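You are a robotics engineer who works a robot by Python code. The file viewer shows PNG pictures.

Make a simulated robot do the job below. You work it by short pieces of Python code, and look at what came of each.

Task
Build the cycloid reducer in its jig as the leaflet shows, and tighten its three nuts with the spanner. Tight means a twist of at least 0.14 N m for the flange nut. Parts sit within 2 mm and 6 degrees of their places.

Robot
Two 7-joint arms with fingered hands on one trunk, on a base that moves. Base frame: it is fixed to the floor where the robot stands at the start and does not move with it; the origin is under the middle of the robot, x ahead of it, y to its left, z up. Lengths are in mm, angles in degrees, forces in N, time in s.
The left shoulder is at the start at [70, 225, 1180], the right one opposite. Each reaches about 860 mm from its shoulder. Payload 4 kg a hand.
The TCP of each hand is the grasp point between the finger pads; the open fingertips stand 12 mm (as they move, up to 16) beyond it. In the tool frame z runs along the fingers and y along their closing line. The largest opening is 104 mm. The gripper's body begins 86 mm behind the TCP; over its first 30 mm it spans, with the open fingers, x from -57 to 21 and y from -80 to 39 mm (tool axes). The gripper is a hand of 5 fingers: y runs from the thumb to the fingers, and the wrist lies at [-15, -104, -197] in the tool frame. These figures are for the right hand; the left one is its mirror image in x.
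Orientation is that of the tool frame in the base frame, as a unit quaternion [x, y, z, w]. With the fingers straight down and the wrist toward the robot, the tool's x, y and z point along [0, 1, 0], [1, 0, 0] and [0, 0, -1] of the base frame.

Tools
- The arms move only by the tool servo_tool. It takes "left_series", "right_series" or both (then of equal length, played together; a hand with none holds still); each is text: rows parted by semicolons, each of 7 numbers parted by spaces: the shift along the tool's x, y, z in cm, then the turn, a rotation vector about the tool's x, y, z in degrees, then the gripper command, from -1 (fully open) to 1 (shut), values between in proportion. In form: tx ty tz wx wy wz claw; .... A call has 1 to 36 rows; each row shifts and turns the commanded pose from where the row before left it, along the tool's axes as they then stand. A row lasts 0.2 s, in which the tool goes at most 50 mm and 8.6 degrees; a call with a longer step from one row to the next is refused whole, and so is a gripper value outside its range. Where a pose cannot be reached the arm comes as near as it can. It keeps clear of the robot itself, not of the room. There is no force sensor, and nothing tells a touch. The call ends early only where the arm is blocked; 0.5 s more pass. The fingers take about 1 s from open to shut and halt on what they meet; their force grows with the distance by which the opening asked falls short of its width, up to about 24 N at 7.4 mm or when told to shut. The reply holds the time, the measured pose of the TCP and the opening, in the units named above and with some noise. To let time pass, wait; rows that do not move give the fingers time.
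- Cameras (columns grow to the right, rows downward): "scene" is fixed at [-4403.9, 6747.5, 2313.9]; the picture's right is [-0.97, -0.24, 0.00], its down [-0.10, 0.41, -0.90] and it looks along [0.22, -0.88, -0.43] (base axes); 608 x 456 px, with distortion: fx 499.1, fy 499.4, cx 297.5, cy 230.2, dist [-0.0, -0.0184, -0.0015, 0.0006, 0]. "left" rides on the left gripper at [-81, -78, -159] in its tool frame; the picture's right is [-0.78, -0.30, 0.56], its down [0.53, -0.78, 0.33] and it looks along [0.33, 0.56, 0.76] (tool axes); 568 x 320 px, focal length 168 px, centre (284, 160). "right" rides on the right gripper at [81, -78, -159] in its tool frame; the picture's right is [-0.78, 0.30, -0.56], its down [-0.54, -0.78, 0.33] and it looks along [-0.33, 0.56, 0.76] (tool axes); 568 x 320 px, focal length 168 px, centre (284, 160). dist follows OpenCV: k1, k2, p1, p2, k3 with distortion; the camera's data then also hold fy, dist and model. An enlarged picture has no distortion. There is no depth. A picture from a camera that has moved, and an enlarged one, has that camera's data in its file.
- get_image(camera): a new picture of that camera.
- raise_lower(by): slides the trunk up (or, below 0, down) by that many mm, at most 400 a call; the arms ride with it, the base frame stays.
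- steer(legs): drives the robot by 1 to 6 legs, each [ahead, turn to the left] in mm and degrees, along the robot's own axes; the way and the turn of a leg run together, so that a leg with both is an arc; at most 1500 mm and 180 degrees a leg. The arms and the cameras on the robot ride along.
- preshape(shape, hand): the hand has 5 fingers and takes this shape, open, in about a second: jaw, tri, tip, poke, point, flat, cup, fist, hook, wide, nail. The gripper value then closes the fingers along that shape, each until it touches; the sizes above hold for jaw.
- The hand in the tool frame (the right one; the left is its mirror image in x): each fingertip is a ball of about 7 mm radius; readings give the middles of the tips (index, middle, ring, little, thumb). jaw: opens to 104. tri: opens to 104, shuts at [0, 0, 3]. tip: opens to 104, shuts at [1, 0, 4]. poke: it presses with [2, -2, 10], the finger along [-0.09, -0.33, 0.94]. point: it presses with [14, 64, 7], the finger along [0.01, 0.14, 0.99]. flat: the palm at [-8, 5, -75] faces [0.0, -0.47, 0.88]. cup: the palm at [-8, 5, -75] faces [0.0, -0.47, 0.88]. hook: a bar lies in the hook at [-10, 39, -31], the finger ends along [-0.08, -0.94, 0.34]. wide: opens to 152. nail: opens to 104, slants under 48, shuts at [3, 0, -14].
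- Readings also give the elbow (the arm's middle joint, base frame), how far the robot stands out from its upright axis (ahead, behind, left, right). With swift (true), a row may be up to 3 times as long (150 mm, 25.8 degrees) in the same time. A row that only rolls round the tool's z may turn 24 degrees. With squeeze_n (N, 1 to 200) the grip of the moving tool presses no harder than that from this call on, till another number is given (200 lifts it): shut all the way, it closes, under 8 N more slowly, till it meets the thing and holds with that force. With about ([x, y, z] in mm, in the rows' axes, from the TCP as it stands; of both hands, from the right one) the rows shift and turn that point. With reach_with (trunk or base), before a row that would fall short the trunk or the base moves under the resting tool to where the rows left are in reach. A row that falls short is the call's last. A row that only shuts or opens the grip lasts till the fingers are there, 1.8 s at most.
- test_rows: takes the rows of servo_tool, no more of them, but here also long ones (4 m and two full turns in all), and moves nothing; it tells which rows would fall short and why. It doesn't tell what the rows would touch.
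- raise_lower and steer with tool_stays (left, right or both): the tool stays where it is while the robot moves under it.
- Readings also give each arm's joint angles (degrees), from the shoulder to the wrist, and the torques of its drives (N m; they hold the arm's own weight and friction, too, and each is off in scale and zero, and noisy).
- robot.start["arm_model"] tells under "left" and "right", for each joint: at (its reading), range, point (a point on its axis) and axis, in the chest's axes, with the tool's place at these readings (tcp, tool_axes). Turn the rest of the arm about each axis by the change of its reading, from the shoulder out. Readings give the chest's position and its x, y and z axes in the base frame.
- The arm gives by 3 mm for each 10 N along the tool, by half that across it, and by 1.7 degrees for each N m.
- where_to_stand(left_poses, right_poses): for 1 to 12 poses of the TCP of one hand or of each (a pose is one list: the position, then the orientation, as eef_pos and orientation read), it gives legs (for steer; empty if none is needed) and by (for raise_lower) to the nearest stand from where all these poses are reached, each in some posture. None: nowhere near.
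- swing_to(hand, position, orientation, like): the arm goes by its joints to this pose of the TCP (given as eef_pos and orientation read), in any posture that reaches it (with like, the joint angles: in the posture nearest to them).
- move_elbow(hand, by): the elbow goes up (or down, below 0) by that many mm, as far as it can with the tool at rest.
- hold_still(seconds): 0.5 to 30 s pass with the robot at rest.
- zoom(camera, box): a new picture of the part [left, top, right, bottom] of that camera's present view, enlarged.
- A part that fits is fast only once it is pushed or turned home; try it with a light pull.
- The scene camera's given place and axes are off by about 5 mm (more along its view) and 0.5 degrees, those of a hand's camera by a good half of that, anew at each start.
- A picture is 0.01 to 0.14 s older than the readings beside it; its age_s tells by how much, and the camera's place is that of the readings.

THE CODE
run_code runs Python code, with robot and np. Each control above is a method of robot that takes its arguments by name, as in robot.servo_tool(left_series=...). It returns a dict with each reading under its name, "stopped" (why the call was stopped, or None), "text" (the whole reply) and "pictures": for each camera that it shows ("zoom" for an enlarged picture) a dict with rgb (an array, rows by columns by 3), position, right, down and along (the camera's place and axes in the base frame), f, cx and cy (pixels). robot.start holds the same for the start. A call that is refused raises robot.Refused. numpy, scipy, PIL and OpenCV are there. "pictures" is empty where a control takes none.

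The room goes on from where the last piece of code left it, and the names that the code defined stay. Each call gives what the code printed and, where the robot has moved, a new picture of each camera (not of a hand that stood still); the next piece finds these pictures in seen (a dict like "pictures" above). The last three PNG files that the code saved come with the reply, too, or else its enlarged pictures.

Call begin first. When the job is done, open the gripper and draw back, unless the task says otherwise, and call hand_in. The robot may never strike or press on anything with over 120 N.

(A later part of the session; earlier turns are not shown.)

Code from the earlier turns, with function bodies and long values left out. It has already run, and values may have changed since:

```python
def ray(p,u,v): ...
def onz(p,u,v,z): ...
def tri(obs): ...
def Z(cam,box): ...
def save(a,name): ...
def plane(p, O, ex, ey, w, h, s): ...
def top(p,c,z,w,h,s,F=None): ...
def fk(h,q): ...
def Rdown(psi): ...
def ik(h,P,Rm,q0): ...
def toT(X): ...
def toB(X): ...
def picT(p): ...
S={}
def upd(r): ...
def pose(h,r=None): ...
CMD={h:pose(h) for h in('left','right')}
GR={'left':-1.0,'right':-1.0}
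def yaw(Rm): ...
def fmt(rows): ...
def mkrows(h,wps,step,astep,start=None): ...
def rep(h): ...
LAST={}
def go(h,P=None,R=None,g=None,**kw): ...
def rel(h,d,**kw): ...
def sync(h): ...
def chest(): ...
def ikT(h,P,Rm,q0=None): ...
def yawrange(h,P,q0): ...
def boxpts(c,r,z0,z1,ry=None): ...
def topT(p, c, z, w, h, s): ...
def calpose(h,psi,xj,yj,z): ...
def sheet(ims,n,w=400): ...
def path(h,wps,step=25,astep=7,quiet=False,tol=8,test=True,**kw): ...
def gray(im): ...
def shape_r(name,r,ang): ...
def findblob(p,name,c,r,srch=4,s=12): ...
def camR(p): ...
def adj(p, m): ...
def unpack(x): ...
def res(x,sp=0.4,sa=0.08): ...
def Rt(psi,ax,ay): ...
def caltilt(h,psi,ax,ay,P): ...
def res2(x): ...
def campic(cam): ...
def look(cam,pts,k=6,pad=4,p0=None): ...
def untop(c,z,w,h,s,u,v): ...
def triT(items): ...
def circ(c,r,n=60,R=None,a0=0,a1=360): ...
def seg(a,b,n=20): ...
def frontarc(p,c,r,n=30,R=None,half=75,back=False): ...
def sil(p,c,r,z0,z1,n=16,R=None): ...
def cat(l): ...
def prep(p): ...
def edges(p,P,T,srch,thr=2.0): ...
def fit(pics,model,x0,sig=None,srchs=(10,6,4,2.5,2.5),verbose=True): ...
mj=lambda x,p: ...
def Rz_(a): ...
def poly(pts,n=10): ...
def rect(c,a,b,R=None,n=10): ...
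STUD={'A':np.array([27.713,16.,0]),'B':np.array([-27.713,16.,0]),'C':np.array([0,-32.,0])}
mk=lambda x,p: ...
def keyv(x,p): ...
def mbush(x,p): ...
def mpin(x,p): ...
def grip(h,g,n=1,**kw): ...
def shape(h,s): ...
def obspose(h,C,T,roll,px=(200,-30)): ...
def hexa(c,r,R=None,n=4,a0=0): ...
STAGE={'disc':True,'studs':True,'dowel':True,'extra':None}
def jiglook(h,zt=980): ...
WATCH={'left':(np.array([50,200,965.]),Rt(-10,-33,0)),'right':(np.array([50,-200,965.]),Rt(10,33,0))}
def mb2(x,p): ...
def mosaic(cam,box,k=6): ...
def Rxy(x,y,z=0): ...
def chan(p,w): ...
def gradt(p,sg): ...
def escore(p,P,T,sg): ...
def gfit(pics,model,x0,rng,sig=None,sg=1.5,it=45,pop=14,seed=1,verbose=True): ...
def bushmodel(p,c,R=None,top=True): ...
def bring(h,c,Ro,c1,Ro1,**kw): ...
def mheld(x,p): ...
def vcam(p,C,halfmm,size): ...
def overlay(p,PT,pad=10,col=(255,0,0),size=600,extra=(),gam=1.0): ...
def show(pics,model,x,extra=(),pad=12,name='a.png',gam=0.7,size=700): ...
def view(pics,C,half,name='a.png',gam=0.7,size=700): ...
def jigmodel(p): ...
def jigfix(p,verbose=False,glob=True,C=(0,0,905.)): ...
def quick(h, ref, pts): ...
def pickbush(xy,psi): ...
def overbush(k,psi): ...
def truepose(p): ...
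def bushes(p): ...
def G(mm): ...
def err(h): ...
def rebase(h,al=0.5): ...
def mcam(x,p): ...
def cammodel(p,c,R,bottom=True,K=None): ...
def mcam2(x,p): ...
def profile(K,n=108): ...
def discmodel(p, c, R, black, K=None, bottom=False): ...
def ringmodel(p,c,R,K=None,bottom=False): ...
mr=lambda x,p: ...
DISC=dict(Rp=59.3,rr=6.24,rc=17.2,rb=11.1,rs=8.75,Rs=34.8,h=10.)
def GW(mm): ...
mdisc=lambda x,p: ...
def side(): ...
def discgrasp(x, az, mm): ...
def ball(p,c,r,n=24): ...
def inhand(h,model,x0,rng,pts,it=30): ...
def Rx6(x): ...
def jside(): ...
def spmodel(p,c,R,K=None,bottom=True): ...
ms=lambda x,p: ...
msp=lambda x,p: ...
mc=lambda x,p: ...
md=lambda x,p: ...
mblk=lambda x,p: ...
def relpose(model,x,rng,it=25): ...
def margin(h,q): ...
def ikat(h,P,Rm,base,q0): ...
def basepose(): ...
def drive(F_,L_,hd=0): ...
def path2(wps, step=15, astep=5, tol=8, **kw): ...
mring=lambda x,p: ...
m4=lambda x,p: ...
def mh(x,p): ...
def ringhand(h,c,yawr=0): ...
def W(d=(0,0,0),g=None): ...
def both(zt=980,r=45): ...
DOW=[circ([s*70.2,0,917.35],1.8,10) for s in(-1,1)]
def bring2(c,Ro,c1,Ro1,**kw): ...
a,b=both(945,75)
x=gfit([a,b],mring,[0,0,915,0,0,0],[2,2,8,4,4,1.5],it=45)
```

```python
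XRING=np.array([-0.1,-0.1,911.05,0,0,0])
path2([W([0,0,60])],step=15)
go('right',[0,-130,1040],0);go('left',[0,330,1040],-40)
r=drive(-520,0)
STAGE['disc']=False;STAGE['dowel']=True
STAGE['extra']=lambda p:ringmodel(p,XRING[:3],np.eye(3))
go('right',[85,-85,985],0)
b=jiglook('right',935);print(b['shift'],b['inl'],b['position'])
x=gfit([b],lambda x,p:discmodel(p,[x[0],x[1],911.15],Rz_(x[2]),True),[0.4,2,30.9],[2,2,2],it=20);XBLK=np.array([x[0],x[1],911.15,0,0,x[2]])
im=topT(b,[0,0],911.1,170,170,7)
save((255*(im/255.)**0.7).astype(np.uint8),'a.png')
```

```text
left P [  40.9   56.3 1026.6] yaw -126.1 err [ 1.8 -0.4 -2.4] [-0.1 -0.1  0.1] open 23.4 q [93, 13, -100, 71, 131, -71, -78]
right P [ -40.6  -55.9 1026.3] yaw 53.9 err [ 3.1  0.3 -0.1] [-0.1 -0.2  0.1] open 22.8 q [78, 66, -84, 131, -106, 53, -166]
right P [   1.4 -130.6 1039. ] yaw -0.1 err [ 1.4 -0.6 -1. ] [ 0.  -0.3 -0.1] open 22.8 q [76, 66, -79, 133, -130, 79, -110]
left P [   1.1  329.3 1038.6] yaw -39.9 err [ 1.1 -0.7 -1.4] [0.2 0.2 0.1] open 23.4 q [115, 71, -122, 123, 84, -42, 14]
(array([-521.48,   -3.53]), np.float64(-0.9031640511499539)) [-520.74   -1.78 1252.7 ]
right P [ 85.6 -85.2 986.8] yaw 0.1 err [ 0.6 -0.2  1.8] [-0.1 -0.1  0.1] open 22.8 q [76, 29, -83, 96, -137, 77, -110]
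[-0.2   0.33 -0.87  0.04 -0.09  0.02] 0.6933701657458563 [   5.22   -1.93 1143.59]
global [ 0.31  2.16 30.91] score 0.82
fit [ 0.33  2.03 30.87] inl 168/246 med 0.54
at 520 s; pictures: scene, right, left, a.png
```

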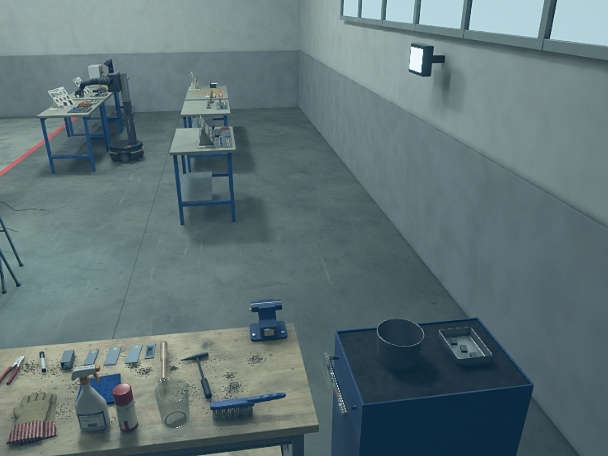

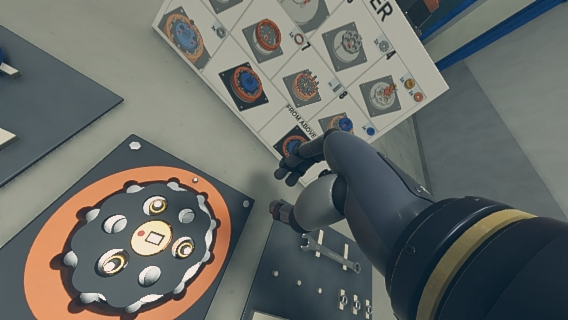

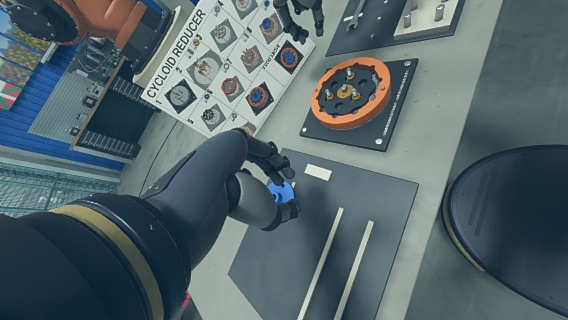

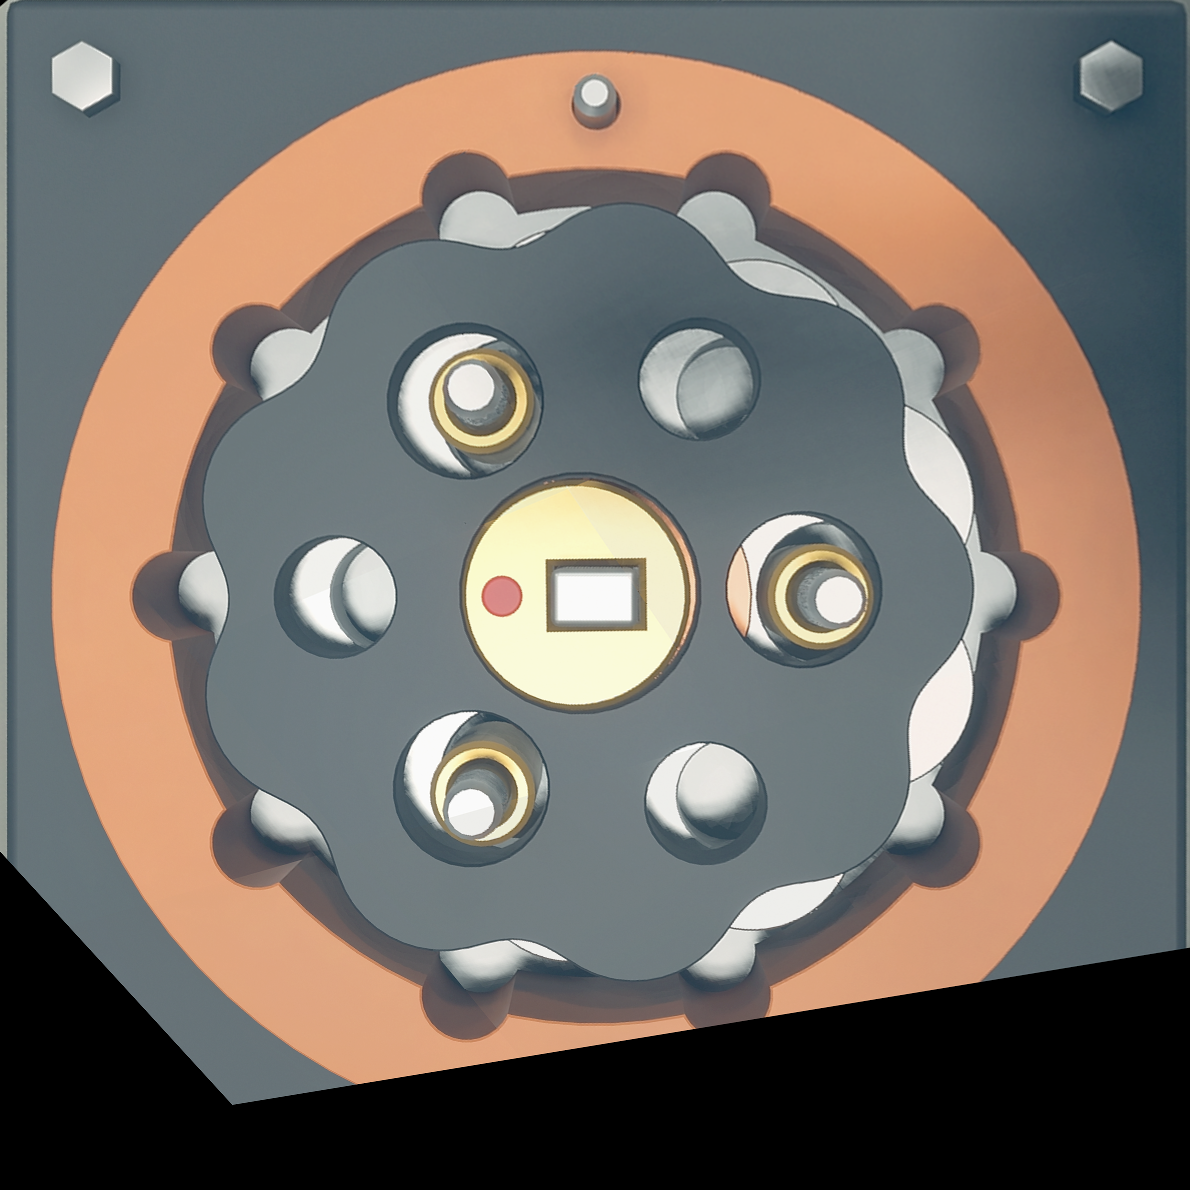

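```python
POCK={az:XRING[:3]*[1,1,0]+59.85*np.array([np.cos(np.radians(az)),np.sin(np.radians(az)),0]) for az in range(18,360,36)}
def outline(c,yw,black):
    P,_=profile(DISC,1440);return P@Rz_(yw+(20 if black else 0)).T+[c[0],c[1],0]
def gaps(xb,xs):
    ob=outline(xb,xb[2],True);os_=outline(xs,xs[2],False)
    for az,p in POCK.items():
        db=np.linalg.norm(ob-p,axis=1);ds=np.linalg.norm(os_-p,axis=1)
        print(az,'black %.2f'%(db.min()+6.45-12),'silver %.2f'%(ds.min()+6.45-12))
gaps(XBLK[[0,1,5]],[-0.2,-2.9,30.0])
def fingerpts(sx=1):
    ch=[([8.5,17,3.5],[8.5,27,-9],[8,35,-33],7.8),([-8.5,17,3.5],[-8.5,29,-9],[-8.5,38,-33],7.8),([0,-17.5,3],[0,-29,-17],[0,-42,-45],9)]
    P=[];r=[]
    for a_,b_,c_,rr in ch:
        for u,v in((a_,b_),(b_,c_)):
            for t in np.linspace(0,1,6):P.append(np.array(u)*(1-t)+np.array(v)*t);r.append(rr)
    return np.array(P)*[sx,1,1],np.array(r)
def clear(P,psi,obst,fp=None):
    F_,r=fingerpts() if fp is None else fp;X=np.asarray(P)+F_@Rdown(psi).T;m=99
    for c_,rr,zt in obst:
        dh=np.maximum(np.linalg.norm(X[:,:2]-c_[:2],axis=1)-rr,0);dz=np.maximum(X[:,2]-zt,0);m=min(m,(np.hypot(dh,dz)-r).min())
    return m
PSI={}
for az,p in POCK.items():
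    ob=[(s,4,932) for s in STUD.values()]+[(s,7.5,914) for s in STUD.values()]+[(np.array([s*70.2,0]),3,917.4) for s in(-1,1)]+[(q,6,922) for k,q in POCK.items() if k!=az]
    cl={ps:clear(p+[0,0,924],ps,ob) for ps in range(-90,51,10)}
    PSI[az]=max(cl,key=lambda ps:min(cl[ps],6)-abs(ps+5)*0.02);print(az,PSI[az],{k:int(v) for k,v in cl.items()})
go('right',[-60,-180,980],-10)
shape('left','fist')
WATCH['left']=obspose('left',np.array([0,265,1010.]),[0,0,925],178,px=(130,-10));Pw,Rw=WATCH['left']
path('left',[([-60,300,1040],Rdown(0),-1),(Pw+[0,90,60],Rw,-1),(Pw,Rw,-1)],step=25,astep=6)
```

```text
18 black 0.98 silver 1.15
54 black 1.57 silver 1.09
90 black 2.06 silver 1.04
126 black 1.54 silver 1.01
162 black 1.06 silver 0.99
198 black 0.72 silver 1.03
234 black 0.50 silver 1.18
270 black 0.40 silver 1.44
306 black 0.44 silver 1.36
342 black 0.62 silver 1.23
18 50 {-90: -4, -80: -4, -70: -3, -60: -1, -50: -1, -40: -3, -30: -4, -20: -4, -10: -4, 0: -7, 10: -7, 20: -4, 30: 0, 40: 3, 50: 6}
54 10 {-90: -6, -80: -6, -70: -2, -60: 2, -50: 2, -40: 0, -30: 0, -20: 1, -10: 2, 0: 4, 10: 6, 20: 9, 30: 9, 40: 7, 50: 3}
90 50 {-90: 12, -80: 10, -70: 7, -60: 4, -50: 2, -40: 1, -30: 1, -20: 3, -10: 1, 0: 0, 10: 0, 20: 2, 30: 3, 40: 5, 50: 8}
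126 -30 {-90: -6, -80: -2, -70: -5, -60: -6, -50: -5, -40: 0, -30: 3, -20: 3, -10: 1, 0: 1, 10: 2, 20: 2, 30: 0, 40: 0, 50: 1}
162 -60 {-90: -4, -80: -2, -70: 0, -60: 1, -50: 0, -40: -3, -30: -7, -20: -7, -10: -5, 0: -5, 10: -7, 20: -7, 30: -3, 40: -3, 50: -4}
198 0 {-90: 1, -80: 0, -70: -3, -60: -4, -50: -4, -40: -3, -30: -1, -20: 1, -10: 4, 0: 7, 10: 10, 20: 6, 30: 5, 40: 5, 50: 3}
234 -80 {-90: 9, -80: 6, -70: 3, -60: 2, -50: 2, -40: 1, -30: 1, -20: 3, -10: 1, 0: 0, 10: 0, 20: 1, 30: 0, 40: -2, 50: -1}
270 -40 {-90: -8, -80: -6, -70: -3, -60: 1, -50: 3, -40: 5, -30: 3, -20: 2, -10: 1, 0: 1, 10: 2, 20: 2, 30: 0, 40: 0, 50: -2}
306 -50 {-90: 9, -80: 12, -70: 13, -60: 10, -50: 6, -40: 2, -30: 0, -20: 0, -10: 2, 0: 4, 10: 2, 20: 2, 30: 1, 40: 1, 50: 3}
342 -20 {-90: 2, -80: 2, -70: 4, -60: 7, -50: 6, -40: 7, -30: 9, -20: 6, -10: 3, 0: 0, 10: -2, 20: -4, 30: -4, 40: -3, 50: -1}
right P [ -59.9 -180.1  979.3] yaw -9.8 err [ 0.1 -0.1 -0.7] [ 0.1 -0.1  0.2] open 22.8 q [70, 52, -84, 131, -143, 89, -92]
left P [-123.6  117.3  964.1] yaw -179.7 err [-0.1  0.4 -3. ] [ 0.  -0.1  0. ] open 0.0 q [80, 61, -112, 103, 146, -54, 98]
at 531 s; pictures: scene, right, left
```

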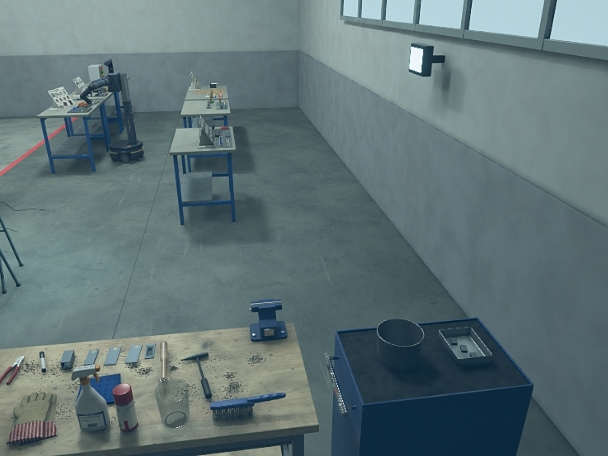

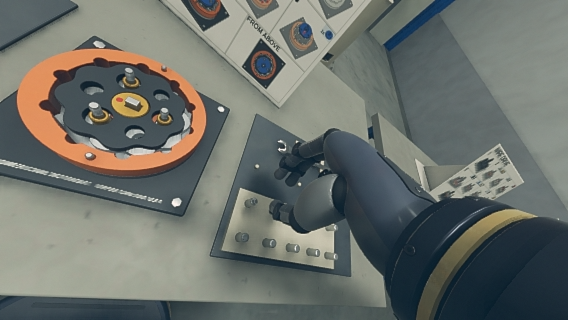

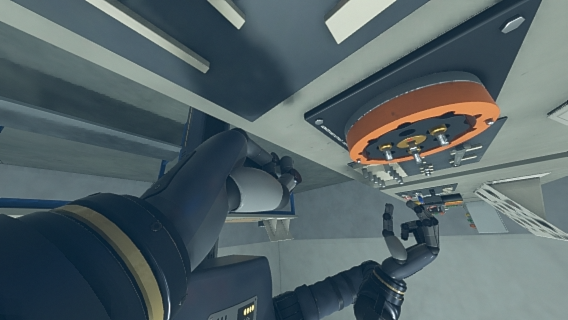

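```python
PIN=dict(h=36.,r=5.97,rt=4.55,ch=1.5)
def pinmodel(p,c,R=None,K=None,lo=1.8,hi=24,bottom=True):
    K=PIN if K is None else K;R=np.eye(3) if R is None else R;c=np.asarray(c,float);ax=R[:,2];h=K['h']
    l=[sil(p,c,K['r'],lo,hi,14,R),circ(c+ax*h,K['rt'],14,R),frontarc(p,c+ax*(h-K['ch']),K['r'],10,R,back=True,half=85)]
    if bottom:l.append(frontarc(p,c+ax*K['ch'],K['r'],14,R,half=85))
    return cat(l)
RACK=[(f,l) for l in(-180,-225,-270,-315,-360) for f in(-59.5,-109.6)]
def pickpin(i,psi=-15):
    xy=np.array(RACK[i]);Rm=Rdown(psi);P0=CMD['right'][0]
    path('right',[([P0[0],P0[1],max(965,P0[2])],CMD['right'][1],GR['right']),([*xy,965],Rm,G(28)),([*xy,922],Rm,G(28))],quiet=True);rebase('right')
    b=look('right',boxpts(xy,16,875,905))
    m=lambda x,p:pinmodel(p,[x[0],x[1],900.2-PIN['h']],lo=13,hi=33,bottom=False)
    x=gfit([b],m,xy,[4,4],it=12,verbose=False);Pt,Rt_=truepose(b);print('rack',x,'inl %.2f'%LAST['inl']);assert LAST['inl']>0.5
    d=np.array([x[0],x[1],898.3])-Rt_@[0.3,1.5,0]-Pt;P=CMD['right'][0]+d
    path('right',[(P+[0,0,13],Rm,G(27)),(P,Rm,G(27))],step=6,quiet=True)
    for mm in(18,13):grip('right',G(mm))
    grip('right',1,2,squeeze_n=8)
    rel('right',[0,0,18],step=5,quiet=True);rel('right',[0,0,62],quiet=True);print(S['right_opening'],S['right_fingertips'])
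    assert S['right_opening']>2
mpin=lambda x,p:pinmodel(p,x[:3],Rxy(x[3],x[4]))
def pocketring(az): return circ(POCK[az]+[0,0,911.05],6.45,14,None,az-85,az+95)
def overpin(az,psi):
    Rm=Rdown(psi);P=POCK[az]-Rm@[0.3,1.5,0]
    path('right',[(P+[0,0,978],Rm,1),(P+[0,0,953],Rm,1)],quiet=True,step=25);rebase('right')
    a,b=both(965,66);Pt,Rt_=truepose(b);c=Pt+Rt_@[0.3,1.5,33]
    x=gfit([a,b],mpin,[*c,0,0],[4,4,4,7,7],it=45);print('in hand',Rt_.T@(x[:3]-Pt))
    return a,b,x
pickpin(0)
a,b,x=overpin(306,-50)
y=fit([a,b],lambda x,p:pinmodel(p,x[:3],Rxy(x[3],x[4]),dict(h=x[5],r=x[6],rt=x[7],ch=x[8])),[*x,36,6,4.5,1.5],sig=[2,2,2,3,3,2,.3,.5,.5],srchs=(4,3,2))
show([a,b],mpin,x,[pocketring(306)])
```

```text
rack [ -60.23 -178.84] inl 0.75
4.5 [[7.6, 6.7, 3.7], [-9.1, 9.0, 3.4], [-25.1, -4.0, -65.9], [-36.5, -6.2, -70.4], [-0.5, -9.8, 2.1]]
fix [ 1.8   1.15 -1.06  0.1  -0.07  0.  ] 0.75 [ 0.89 -0.5  -0.68 -0.03 -0.04  0.02] 0.75
global [ 34.54 -49.13 918.75   2.26   0.63] score 0.37
fit [ 34.44 -49.16 918.89   2.05   1.05] inl 78/132 med 0.28
in hand [-0.31 -0.03 35.18]
fit [ 34.44 -49.11 918.48   2.03   1.15  36.77   5.95   4.42   1.92] inl 80/132 med 0.18
at 541 s; pictures: scene, right, a.png
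```

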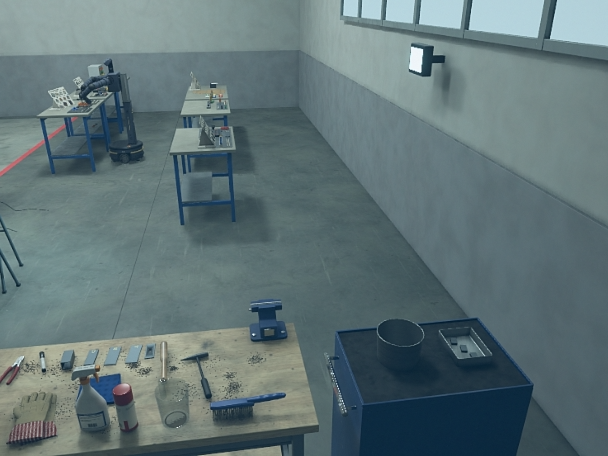

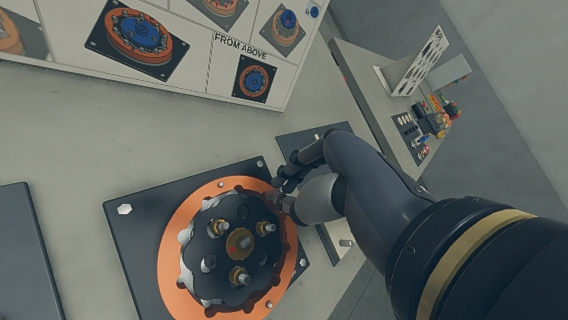

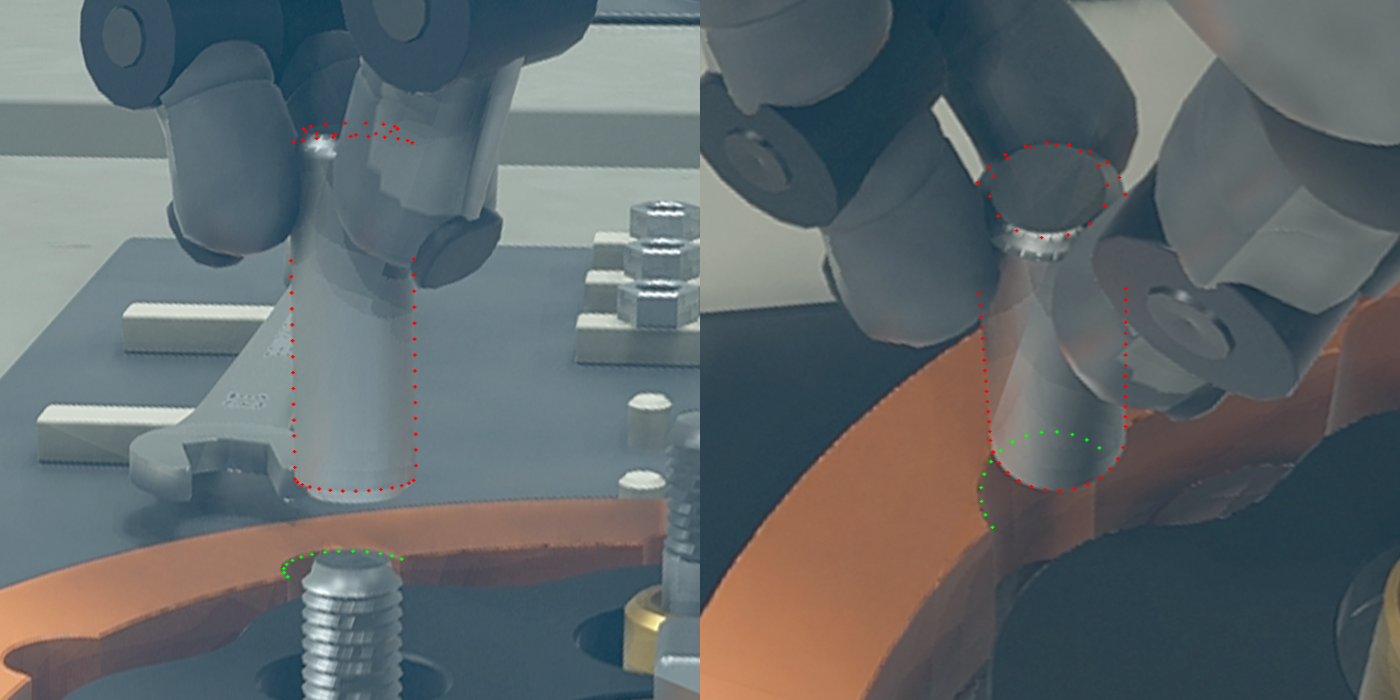

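```python
import inspect,time
az=306
bring('right',x[:3],Rxy(x[3],x[4]),POCK[az]+[0,0,914.5],np.eye(3),step=3,astep=2)
a,b=both(965,66)
x=gfit([a,b],mpin,[*POCK[az][:2],914.5,0,0],[3,3,3,4,4],it=40)
print(x,POCK[az])
show([a,b],mpin,x,extra=[pocketring(az)] if False else (),pad=60)
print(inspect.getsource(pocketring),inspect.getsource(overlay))
```

```text
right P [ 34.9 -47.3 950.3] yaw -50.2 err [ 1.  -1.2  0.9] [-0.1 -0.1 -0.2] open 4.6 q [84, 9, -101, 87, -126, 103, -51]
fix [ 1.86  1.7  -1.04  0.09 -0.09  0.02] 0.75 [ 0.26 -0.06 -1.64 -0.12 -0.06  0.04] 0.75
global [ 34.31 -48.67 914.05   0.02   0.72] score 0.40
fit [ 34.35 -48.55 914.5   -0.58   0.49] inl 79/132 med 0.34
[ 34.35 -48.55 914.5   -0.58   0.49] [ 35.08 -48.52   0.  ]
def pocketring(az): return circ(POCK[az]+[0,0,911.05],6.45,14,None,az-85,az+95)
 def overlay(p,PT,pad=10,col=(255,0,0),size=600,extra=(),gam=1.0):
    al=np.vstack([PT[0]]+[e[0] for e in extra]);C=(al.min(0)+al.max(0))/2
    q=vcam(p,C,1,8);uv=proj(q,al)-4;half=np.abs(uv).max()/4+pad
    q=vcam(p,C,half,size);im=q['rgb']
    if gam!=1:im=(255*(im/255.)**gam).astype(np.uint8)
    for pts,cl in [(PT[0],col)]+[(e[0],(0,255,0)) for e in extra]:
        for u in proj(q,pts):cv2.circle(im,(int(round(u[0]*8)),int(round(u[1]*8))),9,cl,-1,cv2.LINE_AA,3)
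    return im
at 542 s; pictures: scene, right, a.png
```

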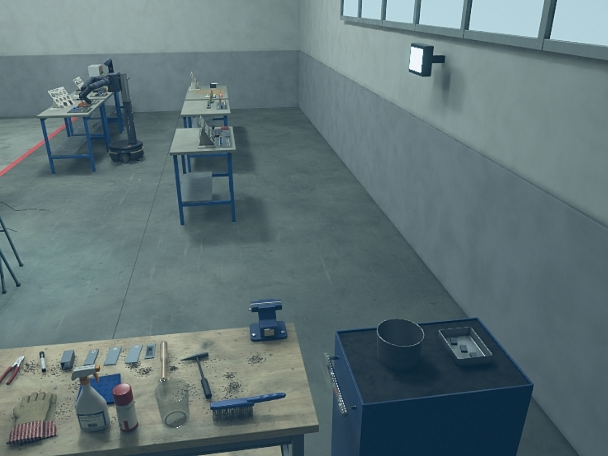

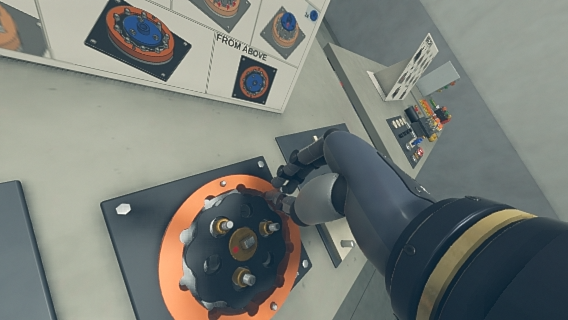

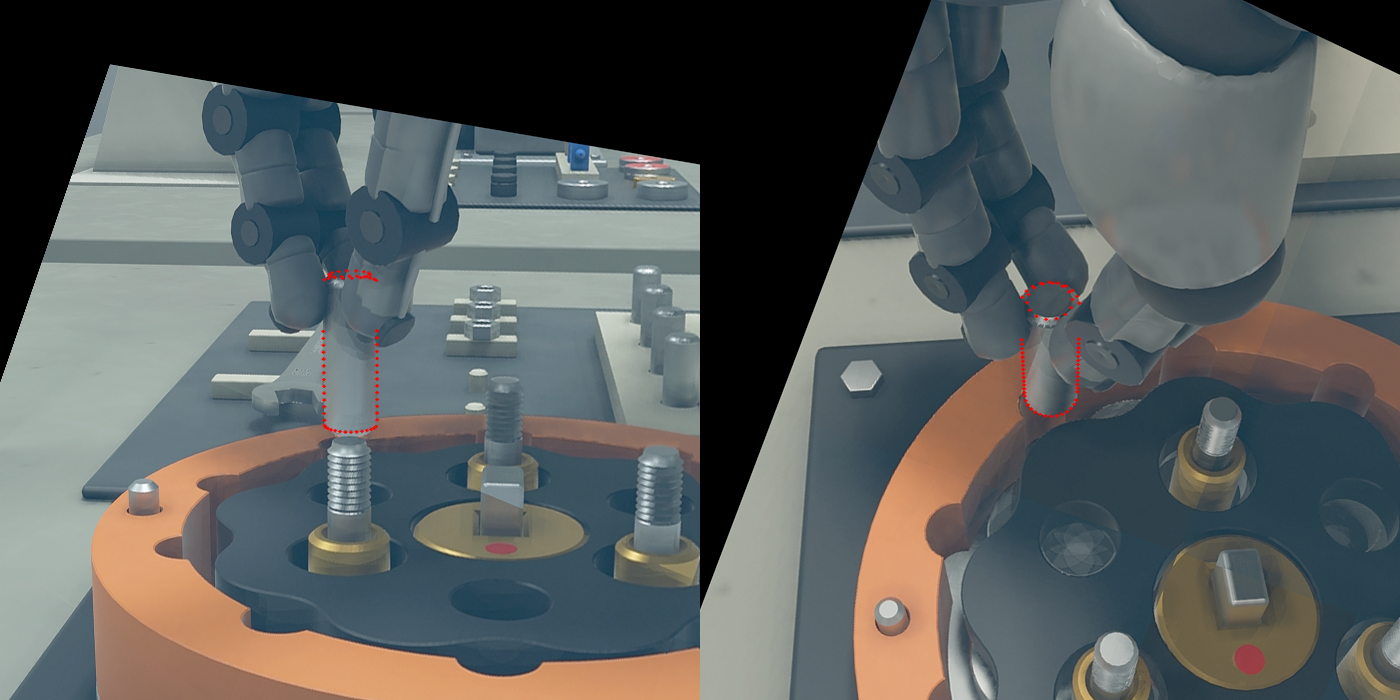

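```python
rel('right',[0.7,0,-1.5],step=2)
for dz in(-4,-5,-5):
    rel('right',[0,0,dz],step=1.5)
    if err('right')[0][2]>2.5:break
a,b=both(945,66)
view([a,b],[35,-48,915],45)
```

```text
right P [ 35.7 -47.  948.5] yaw -50.2 err [ 1.2 -0.9  0.6] [-0.1 -0.1 -0.2] open 4.6 q [84, 9, -102, 86, -126, 103, -52]
right P [ 35.2 -46.6 944.9] yaw -50.2 err [ 0.6 -0.5  1. ] [-0.1 -0.1 -0.2] open 4.6 q [83, 9, -102, 86, -126, 102, -51]
right P [ 34.4 -46.3 939.2] yaw -50.2 err [-0.1 -0.2  0.3] [-0.1 -0.1 -0.2] open 5.5 q [83, 8, -102, 86, -127, 102, -51]
right P [ 34.3 -45.4 934. ] yaw -50.2 err [-0.2  0.7  0.1] [-0.1 -0.1 -0.2] open 5.5 q [82, 8, -102, 86, -127, 102, -51]
fix [ 1.68  1.7  -0.99  0.1  -0.1   0.03] 0.72 [-0.12  1.44 -0.28 -0.04 -0.03 -0.07] 0.68
at 546 s; pictures: scene, right, a.png
```

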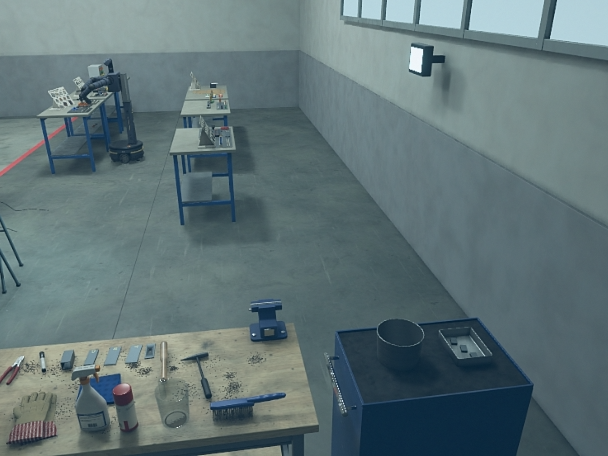

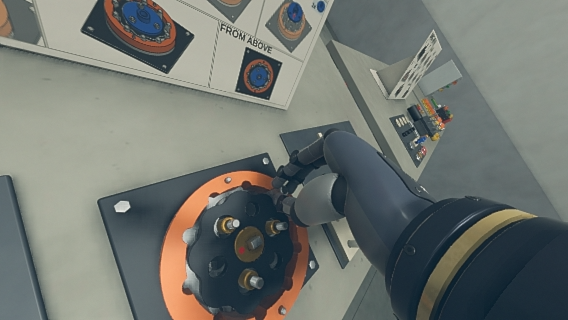

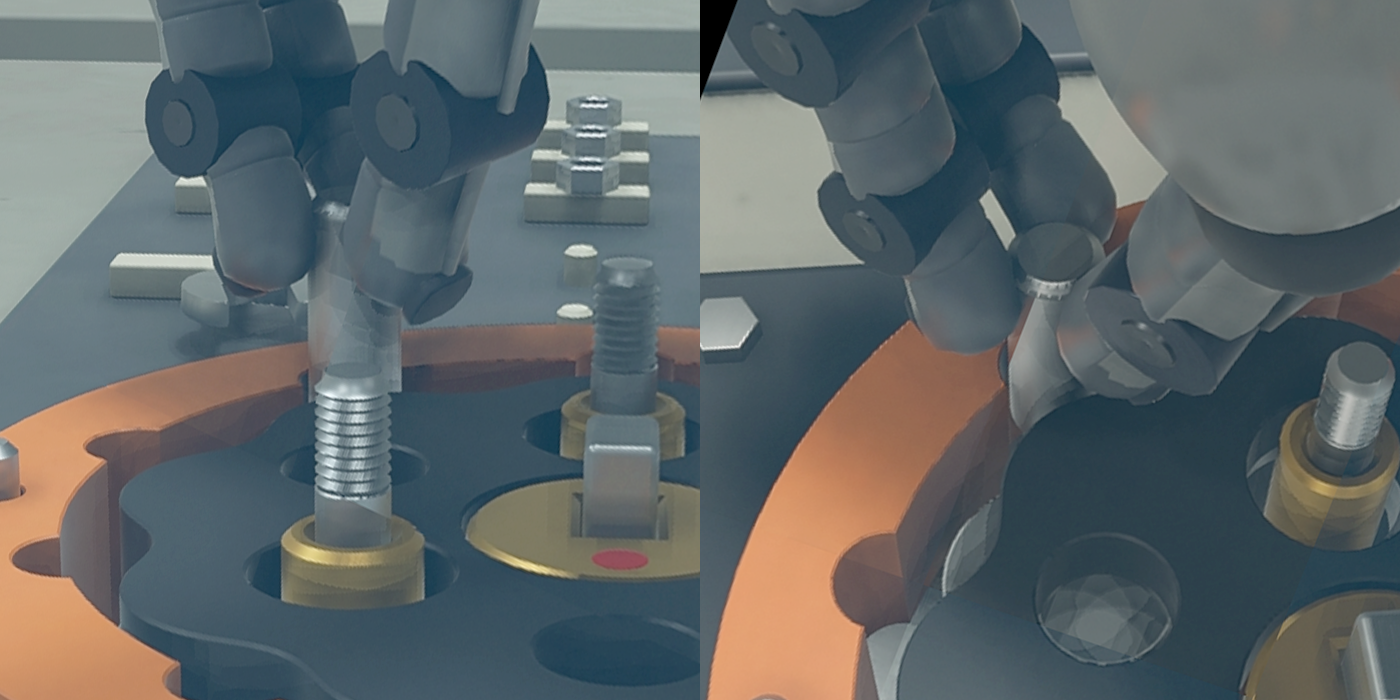

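```python
for dz in(-4,-3.5):
    rel('right',[0,0,dz],step=1.5)
    if err('right')[0][2]>2.5:break
for mm in(12,17,21):grip('right',G(mm))
rel('right',[0,0,16],step=5,quiet=True);rel('right',[0,0,25])
a,b=both(945,66)
mseat=lambda x,p:pinmodel(p,x[:3],lo=28,hi=33.5,bottom=False)
x=gfit([a,b],mseat,[*POCK[306][:2],886],[2,2,5],it=15)
show([a,b],mseat,x,pad=50)
```

```text
right P [ 34.5 -45.3 930.4] yaw -50.2 err [-0.   0.8  0.5] [-0.1 -0.1 -0.2] open 5.5 q [82, 8, -103, 85, -127, 101, -51]
right P [ 33.7 -46.2 928.6] yaw -50.2 err [-0.9 -0.1  2.2] [-0.1 -0.1 -0.2] open 3.1 q [82, 8, -103, 85, -127, 101, -51]
right P [ 33.2 -46.6 967.6] yaw -50.2 err [-1.3 -0.5  0.2] [ 0.  -0.2 -0.2] open 21.5 q [85, 9, -101, 88, -124, 104, -52]
fix [ 1.81  1.5  -1.09  0.05 -0.1   0.03] 0.73 [ 0.69  0.51 -0.38 -0.15 -0.06  0.01] 0.77
global [ 35.49 -49.31 885.04] score 0.63
fit [ 35.46 -49.13 885.23] inl 84/104 med 0.26
at 552 s; pictures: scene, right, a.png
```

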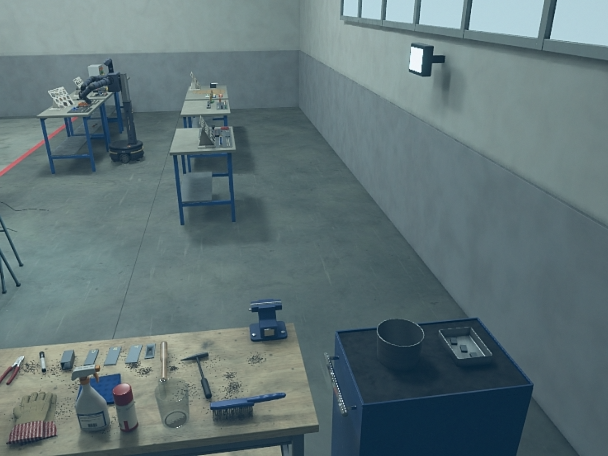

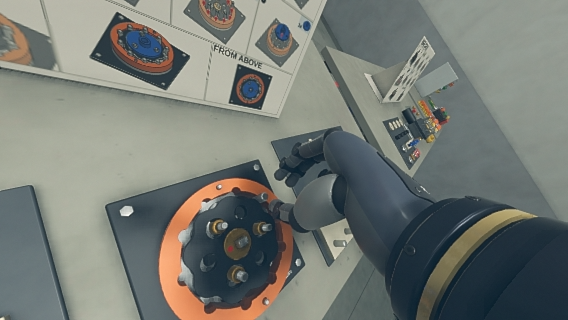

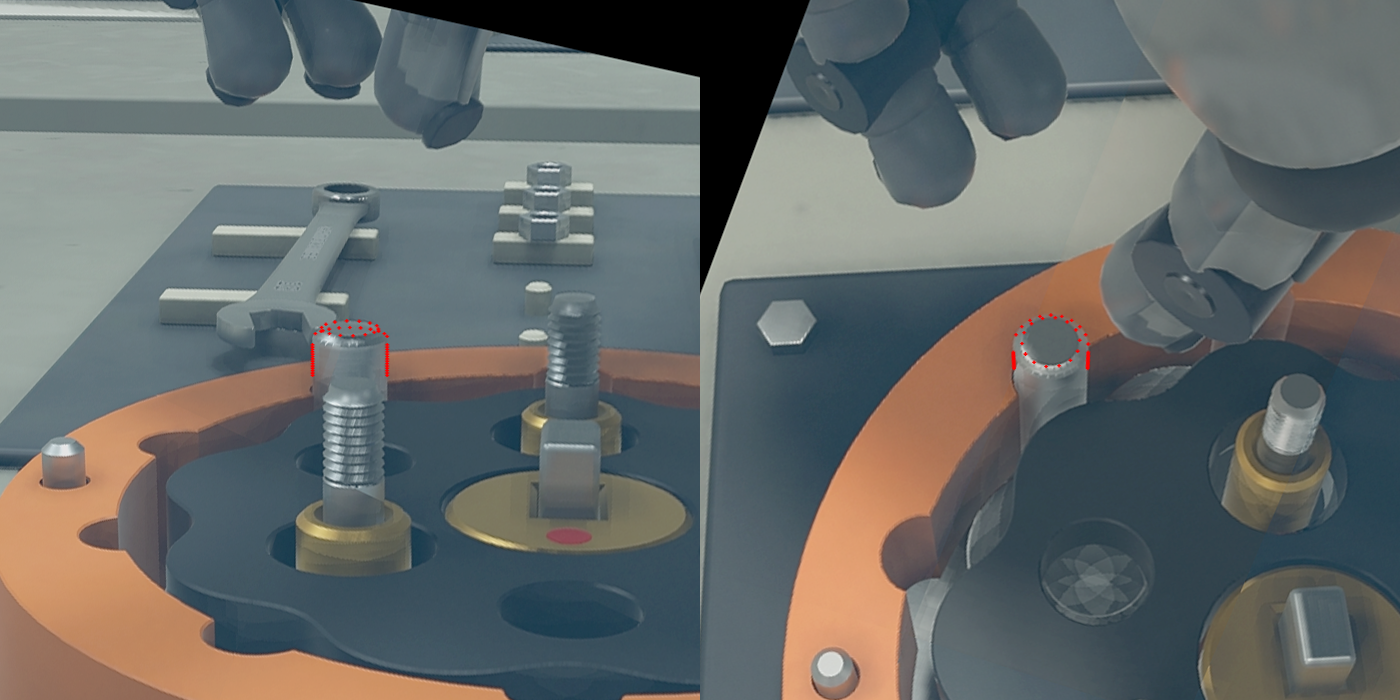

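```python
DONE=[306]
def alignpin(az,x,n=3):
    T=POCK[az]+[0,0,914.0]
    for k in range(n):
        bring('right',x[:3],Rxy(x[3],x[4]),T,np.eye(3),step=3,astep=2,quiet=True)
        a,b=both(965,66)
        x=gfit([a,b],mpin,[*T,0,0],[3,3,3,4,4],it=35,verbose=False);print('pin',x.round(2),'inl %.2f'%LAST['inl'],'d',(x[:3]-T).round(2))
        assert LAST['inl']>0.42
        if np.linalg.norm(x[:2]-T[:2])<1.2 and np.hypot(x[3],x[4])<2.2:return a,b,x
    raise RuntimeError('not aligned')
def sinkpin(az,x,zb=895.0,op=21):
    d=POCK[az][:2]-x[:2];rel('right',[d[0],d[1],913-x[2]],step=2,quiet=True);z=913
    z0=[]
    while z>zb+0.1:
        dz=min(4.5,z-zb);rel('right',[0,0,-dz],step=1.5,quiet=True);z-=dz;e=err('right')[0];z0.append(e[2])
        print(' z %.1f err'%z,e.round(1),S['right_opening'])
        if e[2]>3.0:raise RuntimeError('held up')
    for mm in(12,17,op):grip('right',G(mm))
    rel('right',[0,0,16],step=5,quiet=True);rel('right',[0,0,25],quiet=True)
def checkpin(az):
    a,b=both(945,66)
    x=gfit([a,b],mseat,[*POCK[az][:2],888],[2,2,7],it=18,verbose=False);print('seat',az,x.round(2),'inl %.2f'%LAST['inl'])
    return a,b,x
pickpin(1)
a,b,x=overpin(270,PSI[270])
a,b,x=alignpin(270,x)
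show([a,b],mpin,x,pad=50)
```

```text
rack [-109.22 -179.03] inl 0.85
10.7 [[8.3, 9.7, 3.3], [-9.2, 9.2, 3.6], [-24.9, -4.3, -65.2], [-37.0, -6.5, -69.6], [0.2, -9.9, 2.0]]
fix [ 1.76  1.17 -1.    0.08 -0.1   0.02] 0.76 [-0.42 -0.72  0.28 -0.07 -0.01 -0.05] 0.80
global [  0.29 -61.06 918.65   1.53   0.87] score 0.42
fit [  0.31 -61.15 918.52   1.54   0.92] inl 82/132 med 0.27
in hand [ 0.05  0.76 34.23]
fix [ 1.7   2.05 -1.04  0.06 -0.08  0.01] 0.74 [-0.18  0.52 -1.25 -0.13 -0.02  0.03] 0.78
pin [ -0.33 -58.5  913.9    0.1    0.36] inl 0.68 d [-0.23  1.45 -0.1 ]
fix [ 1.81  1.8  -1.11  0.05 -0.09  0.02] 0.74 [ 0.17  0.58 -0.67 -0.07 -0.15  0.02] 0.78
pin [ -0.16 -60.47 914.58   0.24  -0.1 ] inl 0.73 d [-0.06 -0.52  0.58]
at 566 s; pictures: scene, right, a.png
```

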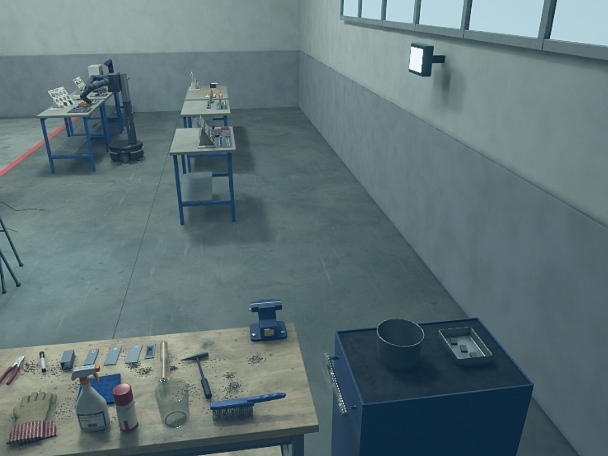

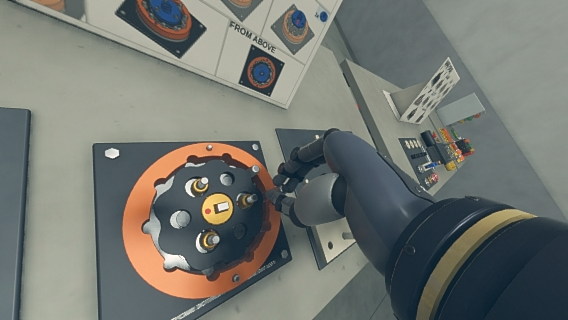

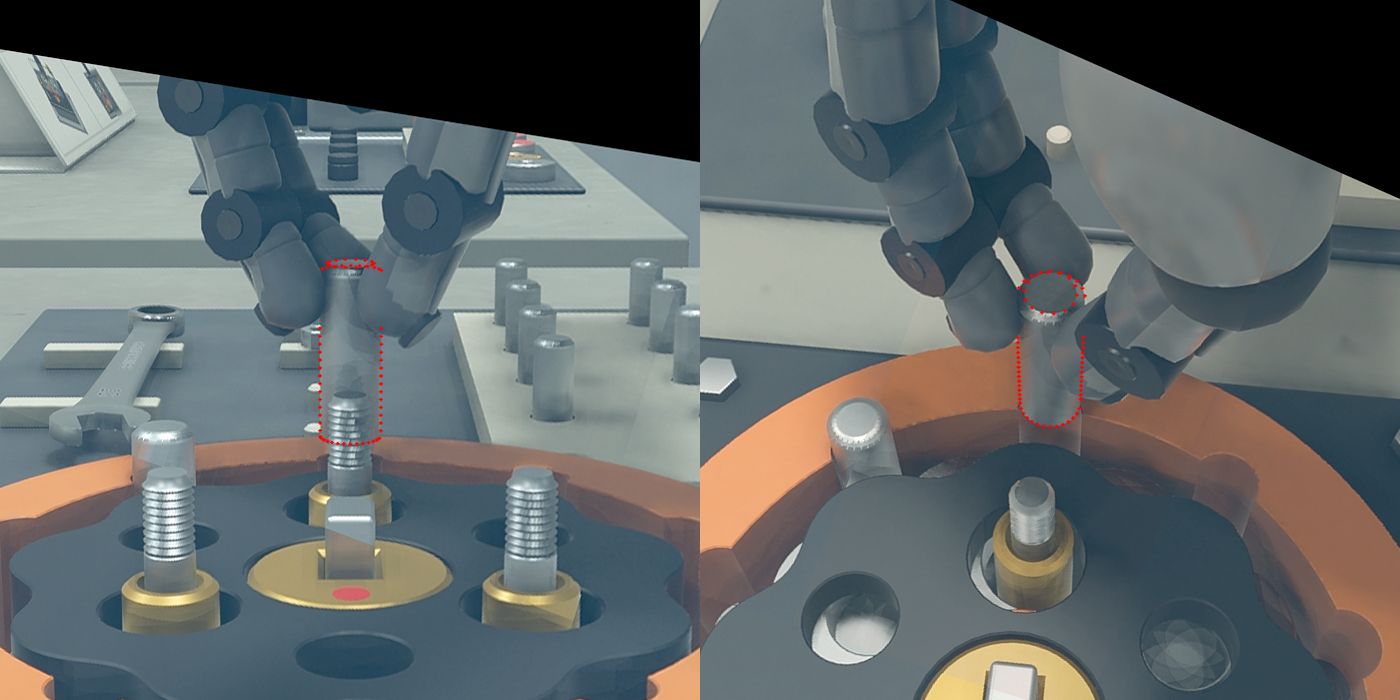

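```python
sinkpin(270,x)
a,b,x=checkpin(270);show([a,b],mseat,x,pad=50)
```

```text
z 908.5 err [-1.5 -0.3  0.5] 10.3
 z 904.0 err [-0.9 -0.7  0.5] 10.3
 z 899.5 err [-1.7  0.1  0.9] 10.3
 z 895.0 err [-2.1  0.6  0.8] 10.3
fix [ 0.58  1.56 -0.59  0.06  0.07  0.07] 0.72 [-0.1  -0.53  0.76 -0.03 -0.14  0.02] 0.80
seat 270 [ -0.41 -60.13 885.24] inl 0.89
at 574 s; pictures: scene, right, a.png
```

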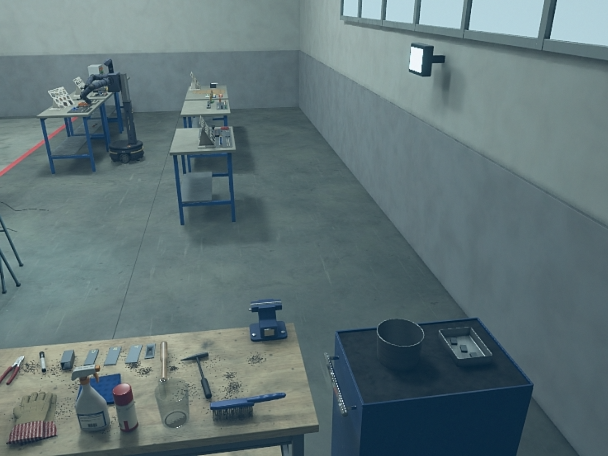

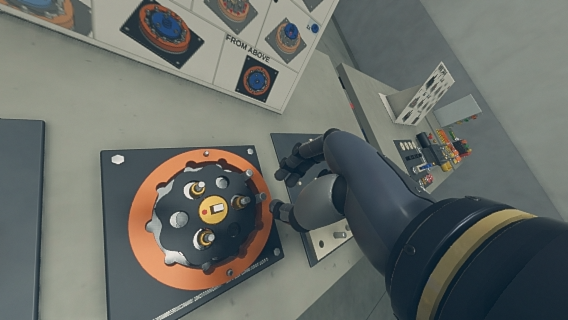

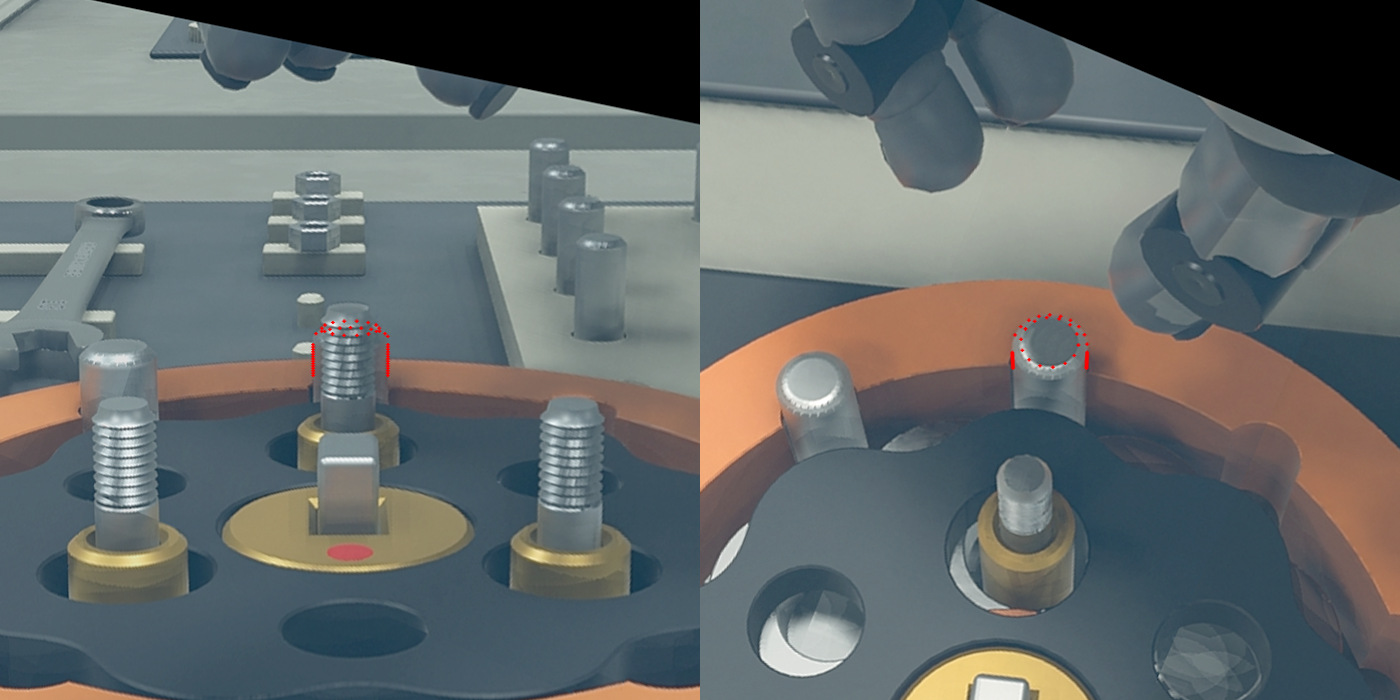

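```python
DONE.append(270)
def putpin(i,az,psi=None,zb=895.0):
    psi=PSI[az] if psi is None else psi
    pickpin(i)
    a,b,x=overpin(az,psi);assert LAST['inl']>0.42
    a,b,x=alignpin(az,x)
    show([a,b],mpin,x,pad=50,name='a.png',size=500)
    sinkpin(az,x,zb)
    a,b,x=checkpin(az);show([a,b],mseat,x,pad=50,name='b.png',size=500)
    assert abs(x[2]-885.2)<1
    DONE.append(az)
putpin(2,234)
```

```text
rack [ -61.01 -225.04] inl 0.87
2.8 [[7.5, 10.7, 4.1], [-8.2, 8.5, 3.4], [-26.4, -5.0, -65.4], [-36.1, -5.5, -70.4], [0.3, -8.8, 3.1]]
fix [ 0.35  0.51 -1.8   0.07  0.03 -0.07] 0.76 [-0.03 -0.45 -1.08  0.04 -0.08 -0.04] 0.71
global [-35.78 -49.9  920.04   4.66   2.79] score 0.42
fit [-35.66 -49.81 920.41   4.29   2.76] inl 87/132 med 0.24
in hand [ 0.84  1.56 32.67]
fix [ 0.29  0.91 -1.68  0.06  0.01 -0.05] 0.76 [-0.26  0.61 -2.09  0.15  0.16  0.3 ] 0.71
pin [-36.1  -48.07 914.39  -0.09   0.22] inl 0.67 d [-0.82  0.45  0.39]
 z 908.5 err [-1.9  0.3 -0.6] 2.6
 z 904.0 err [-0.2 -1.6 -0.7] 2.6
 z 899.5 err [-1.2 -1.1 -0.2] 2.6
 z 895.0 err [-0.3 -0.3  1.3] 2.6
fix [ 0.17  0.76 -1.66  0.01 -0.01 -0.04] 0.74 [ 0.75  0.44 -1.02  0.01 -0.11  0.03] 0.76
seat 234 [-35.24 -49.22 885.19] inl 0.82
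at 596 s; pictures: scene, right, a.png, b.png
```

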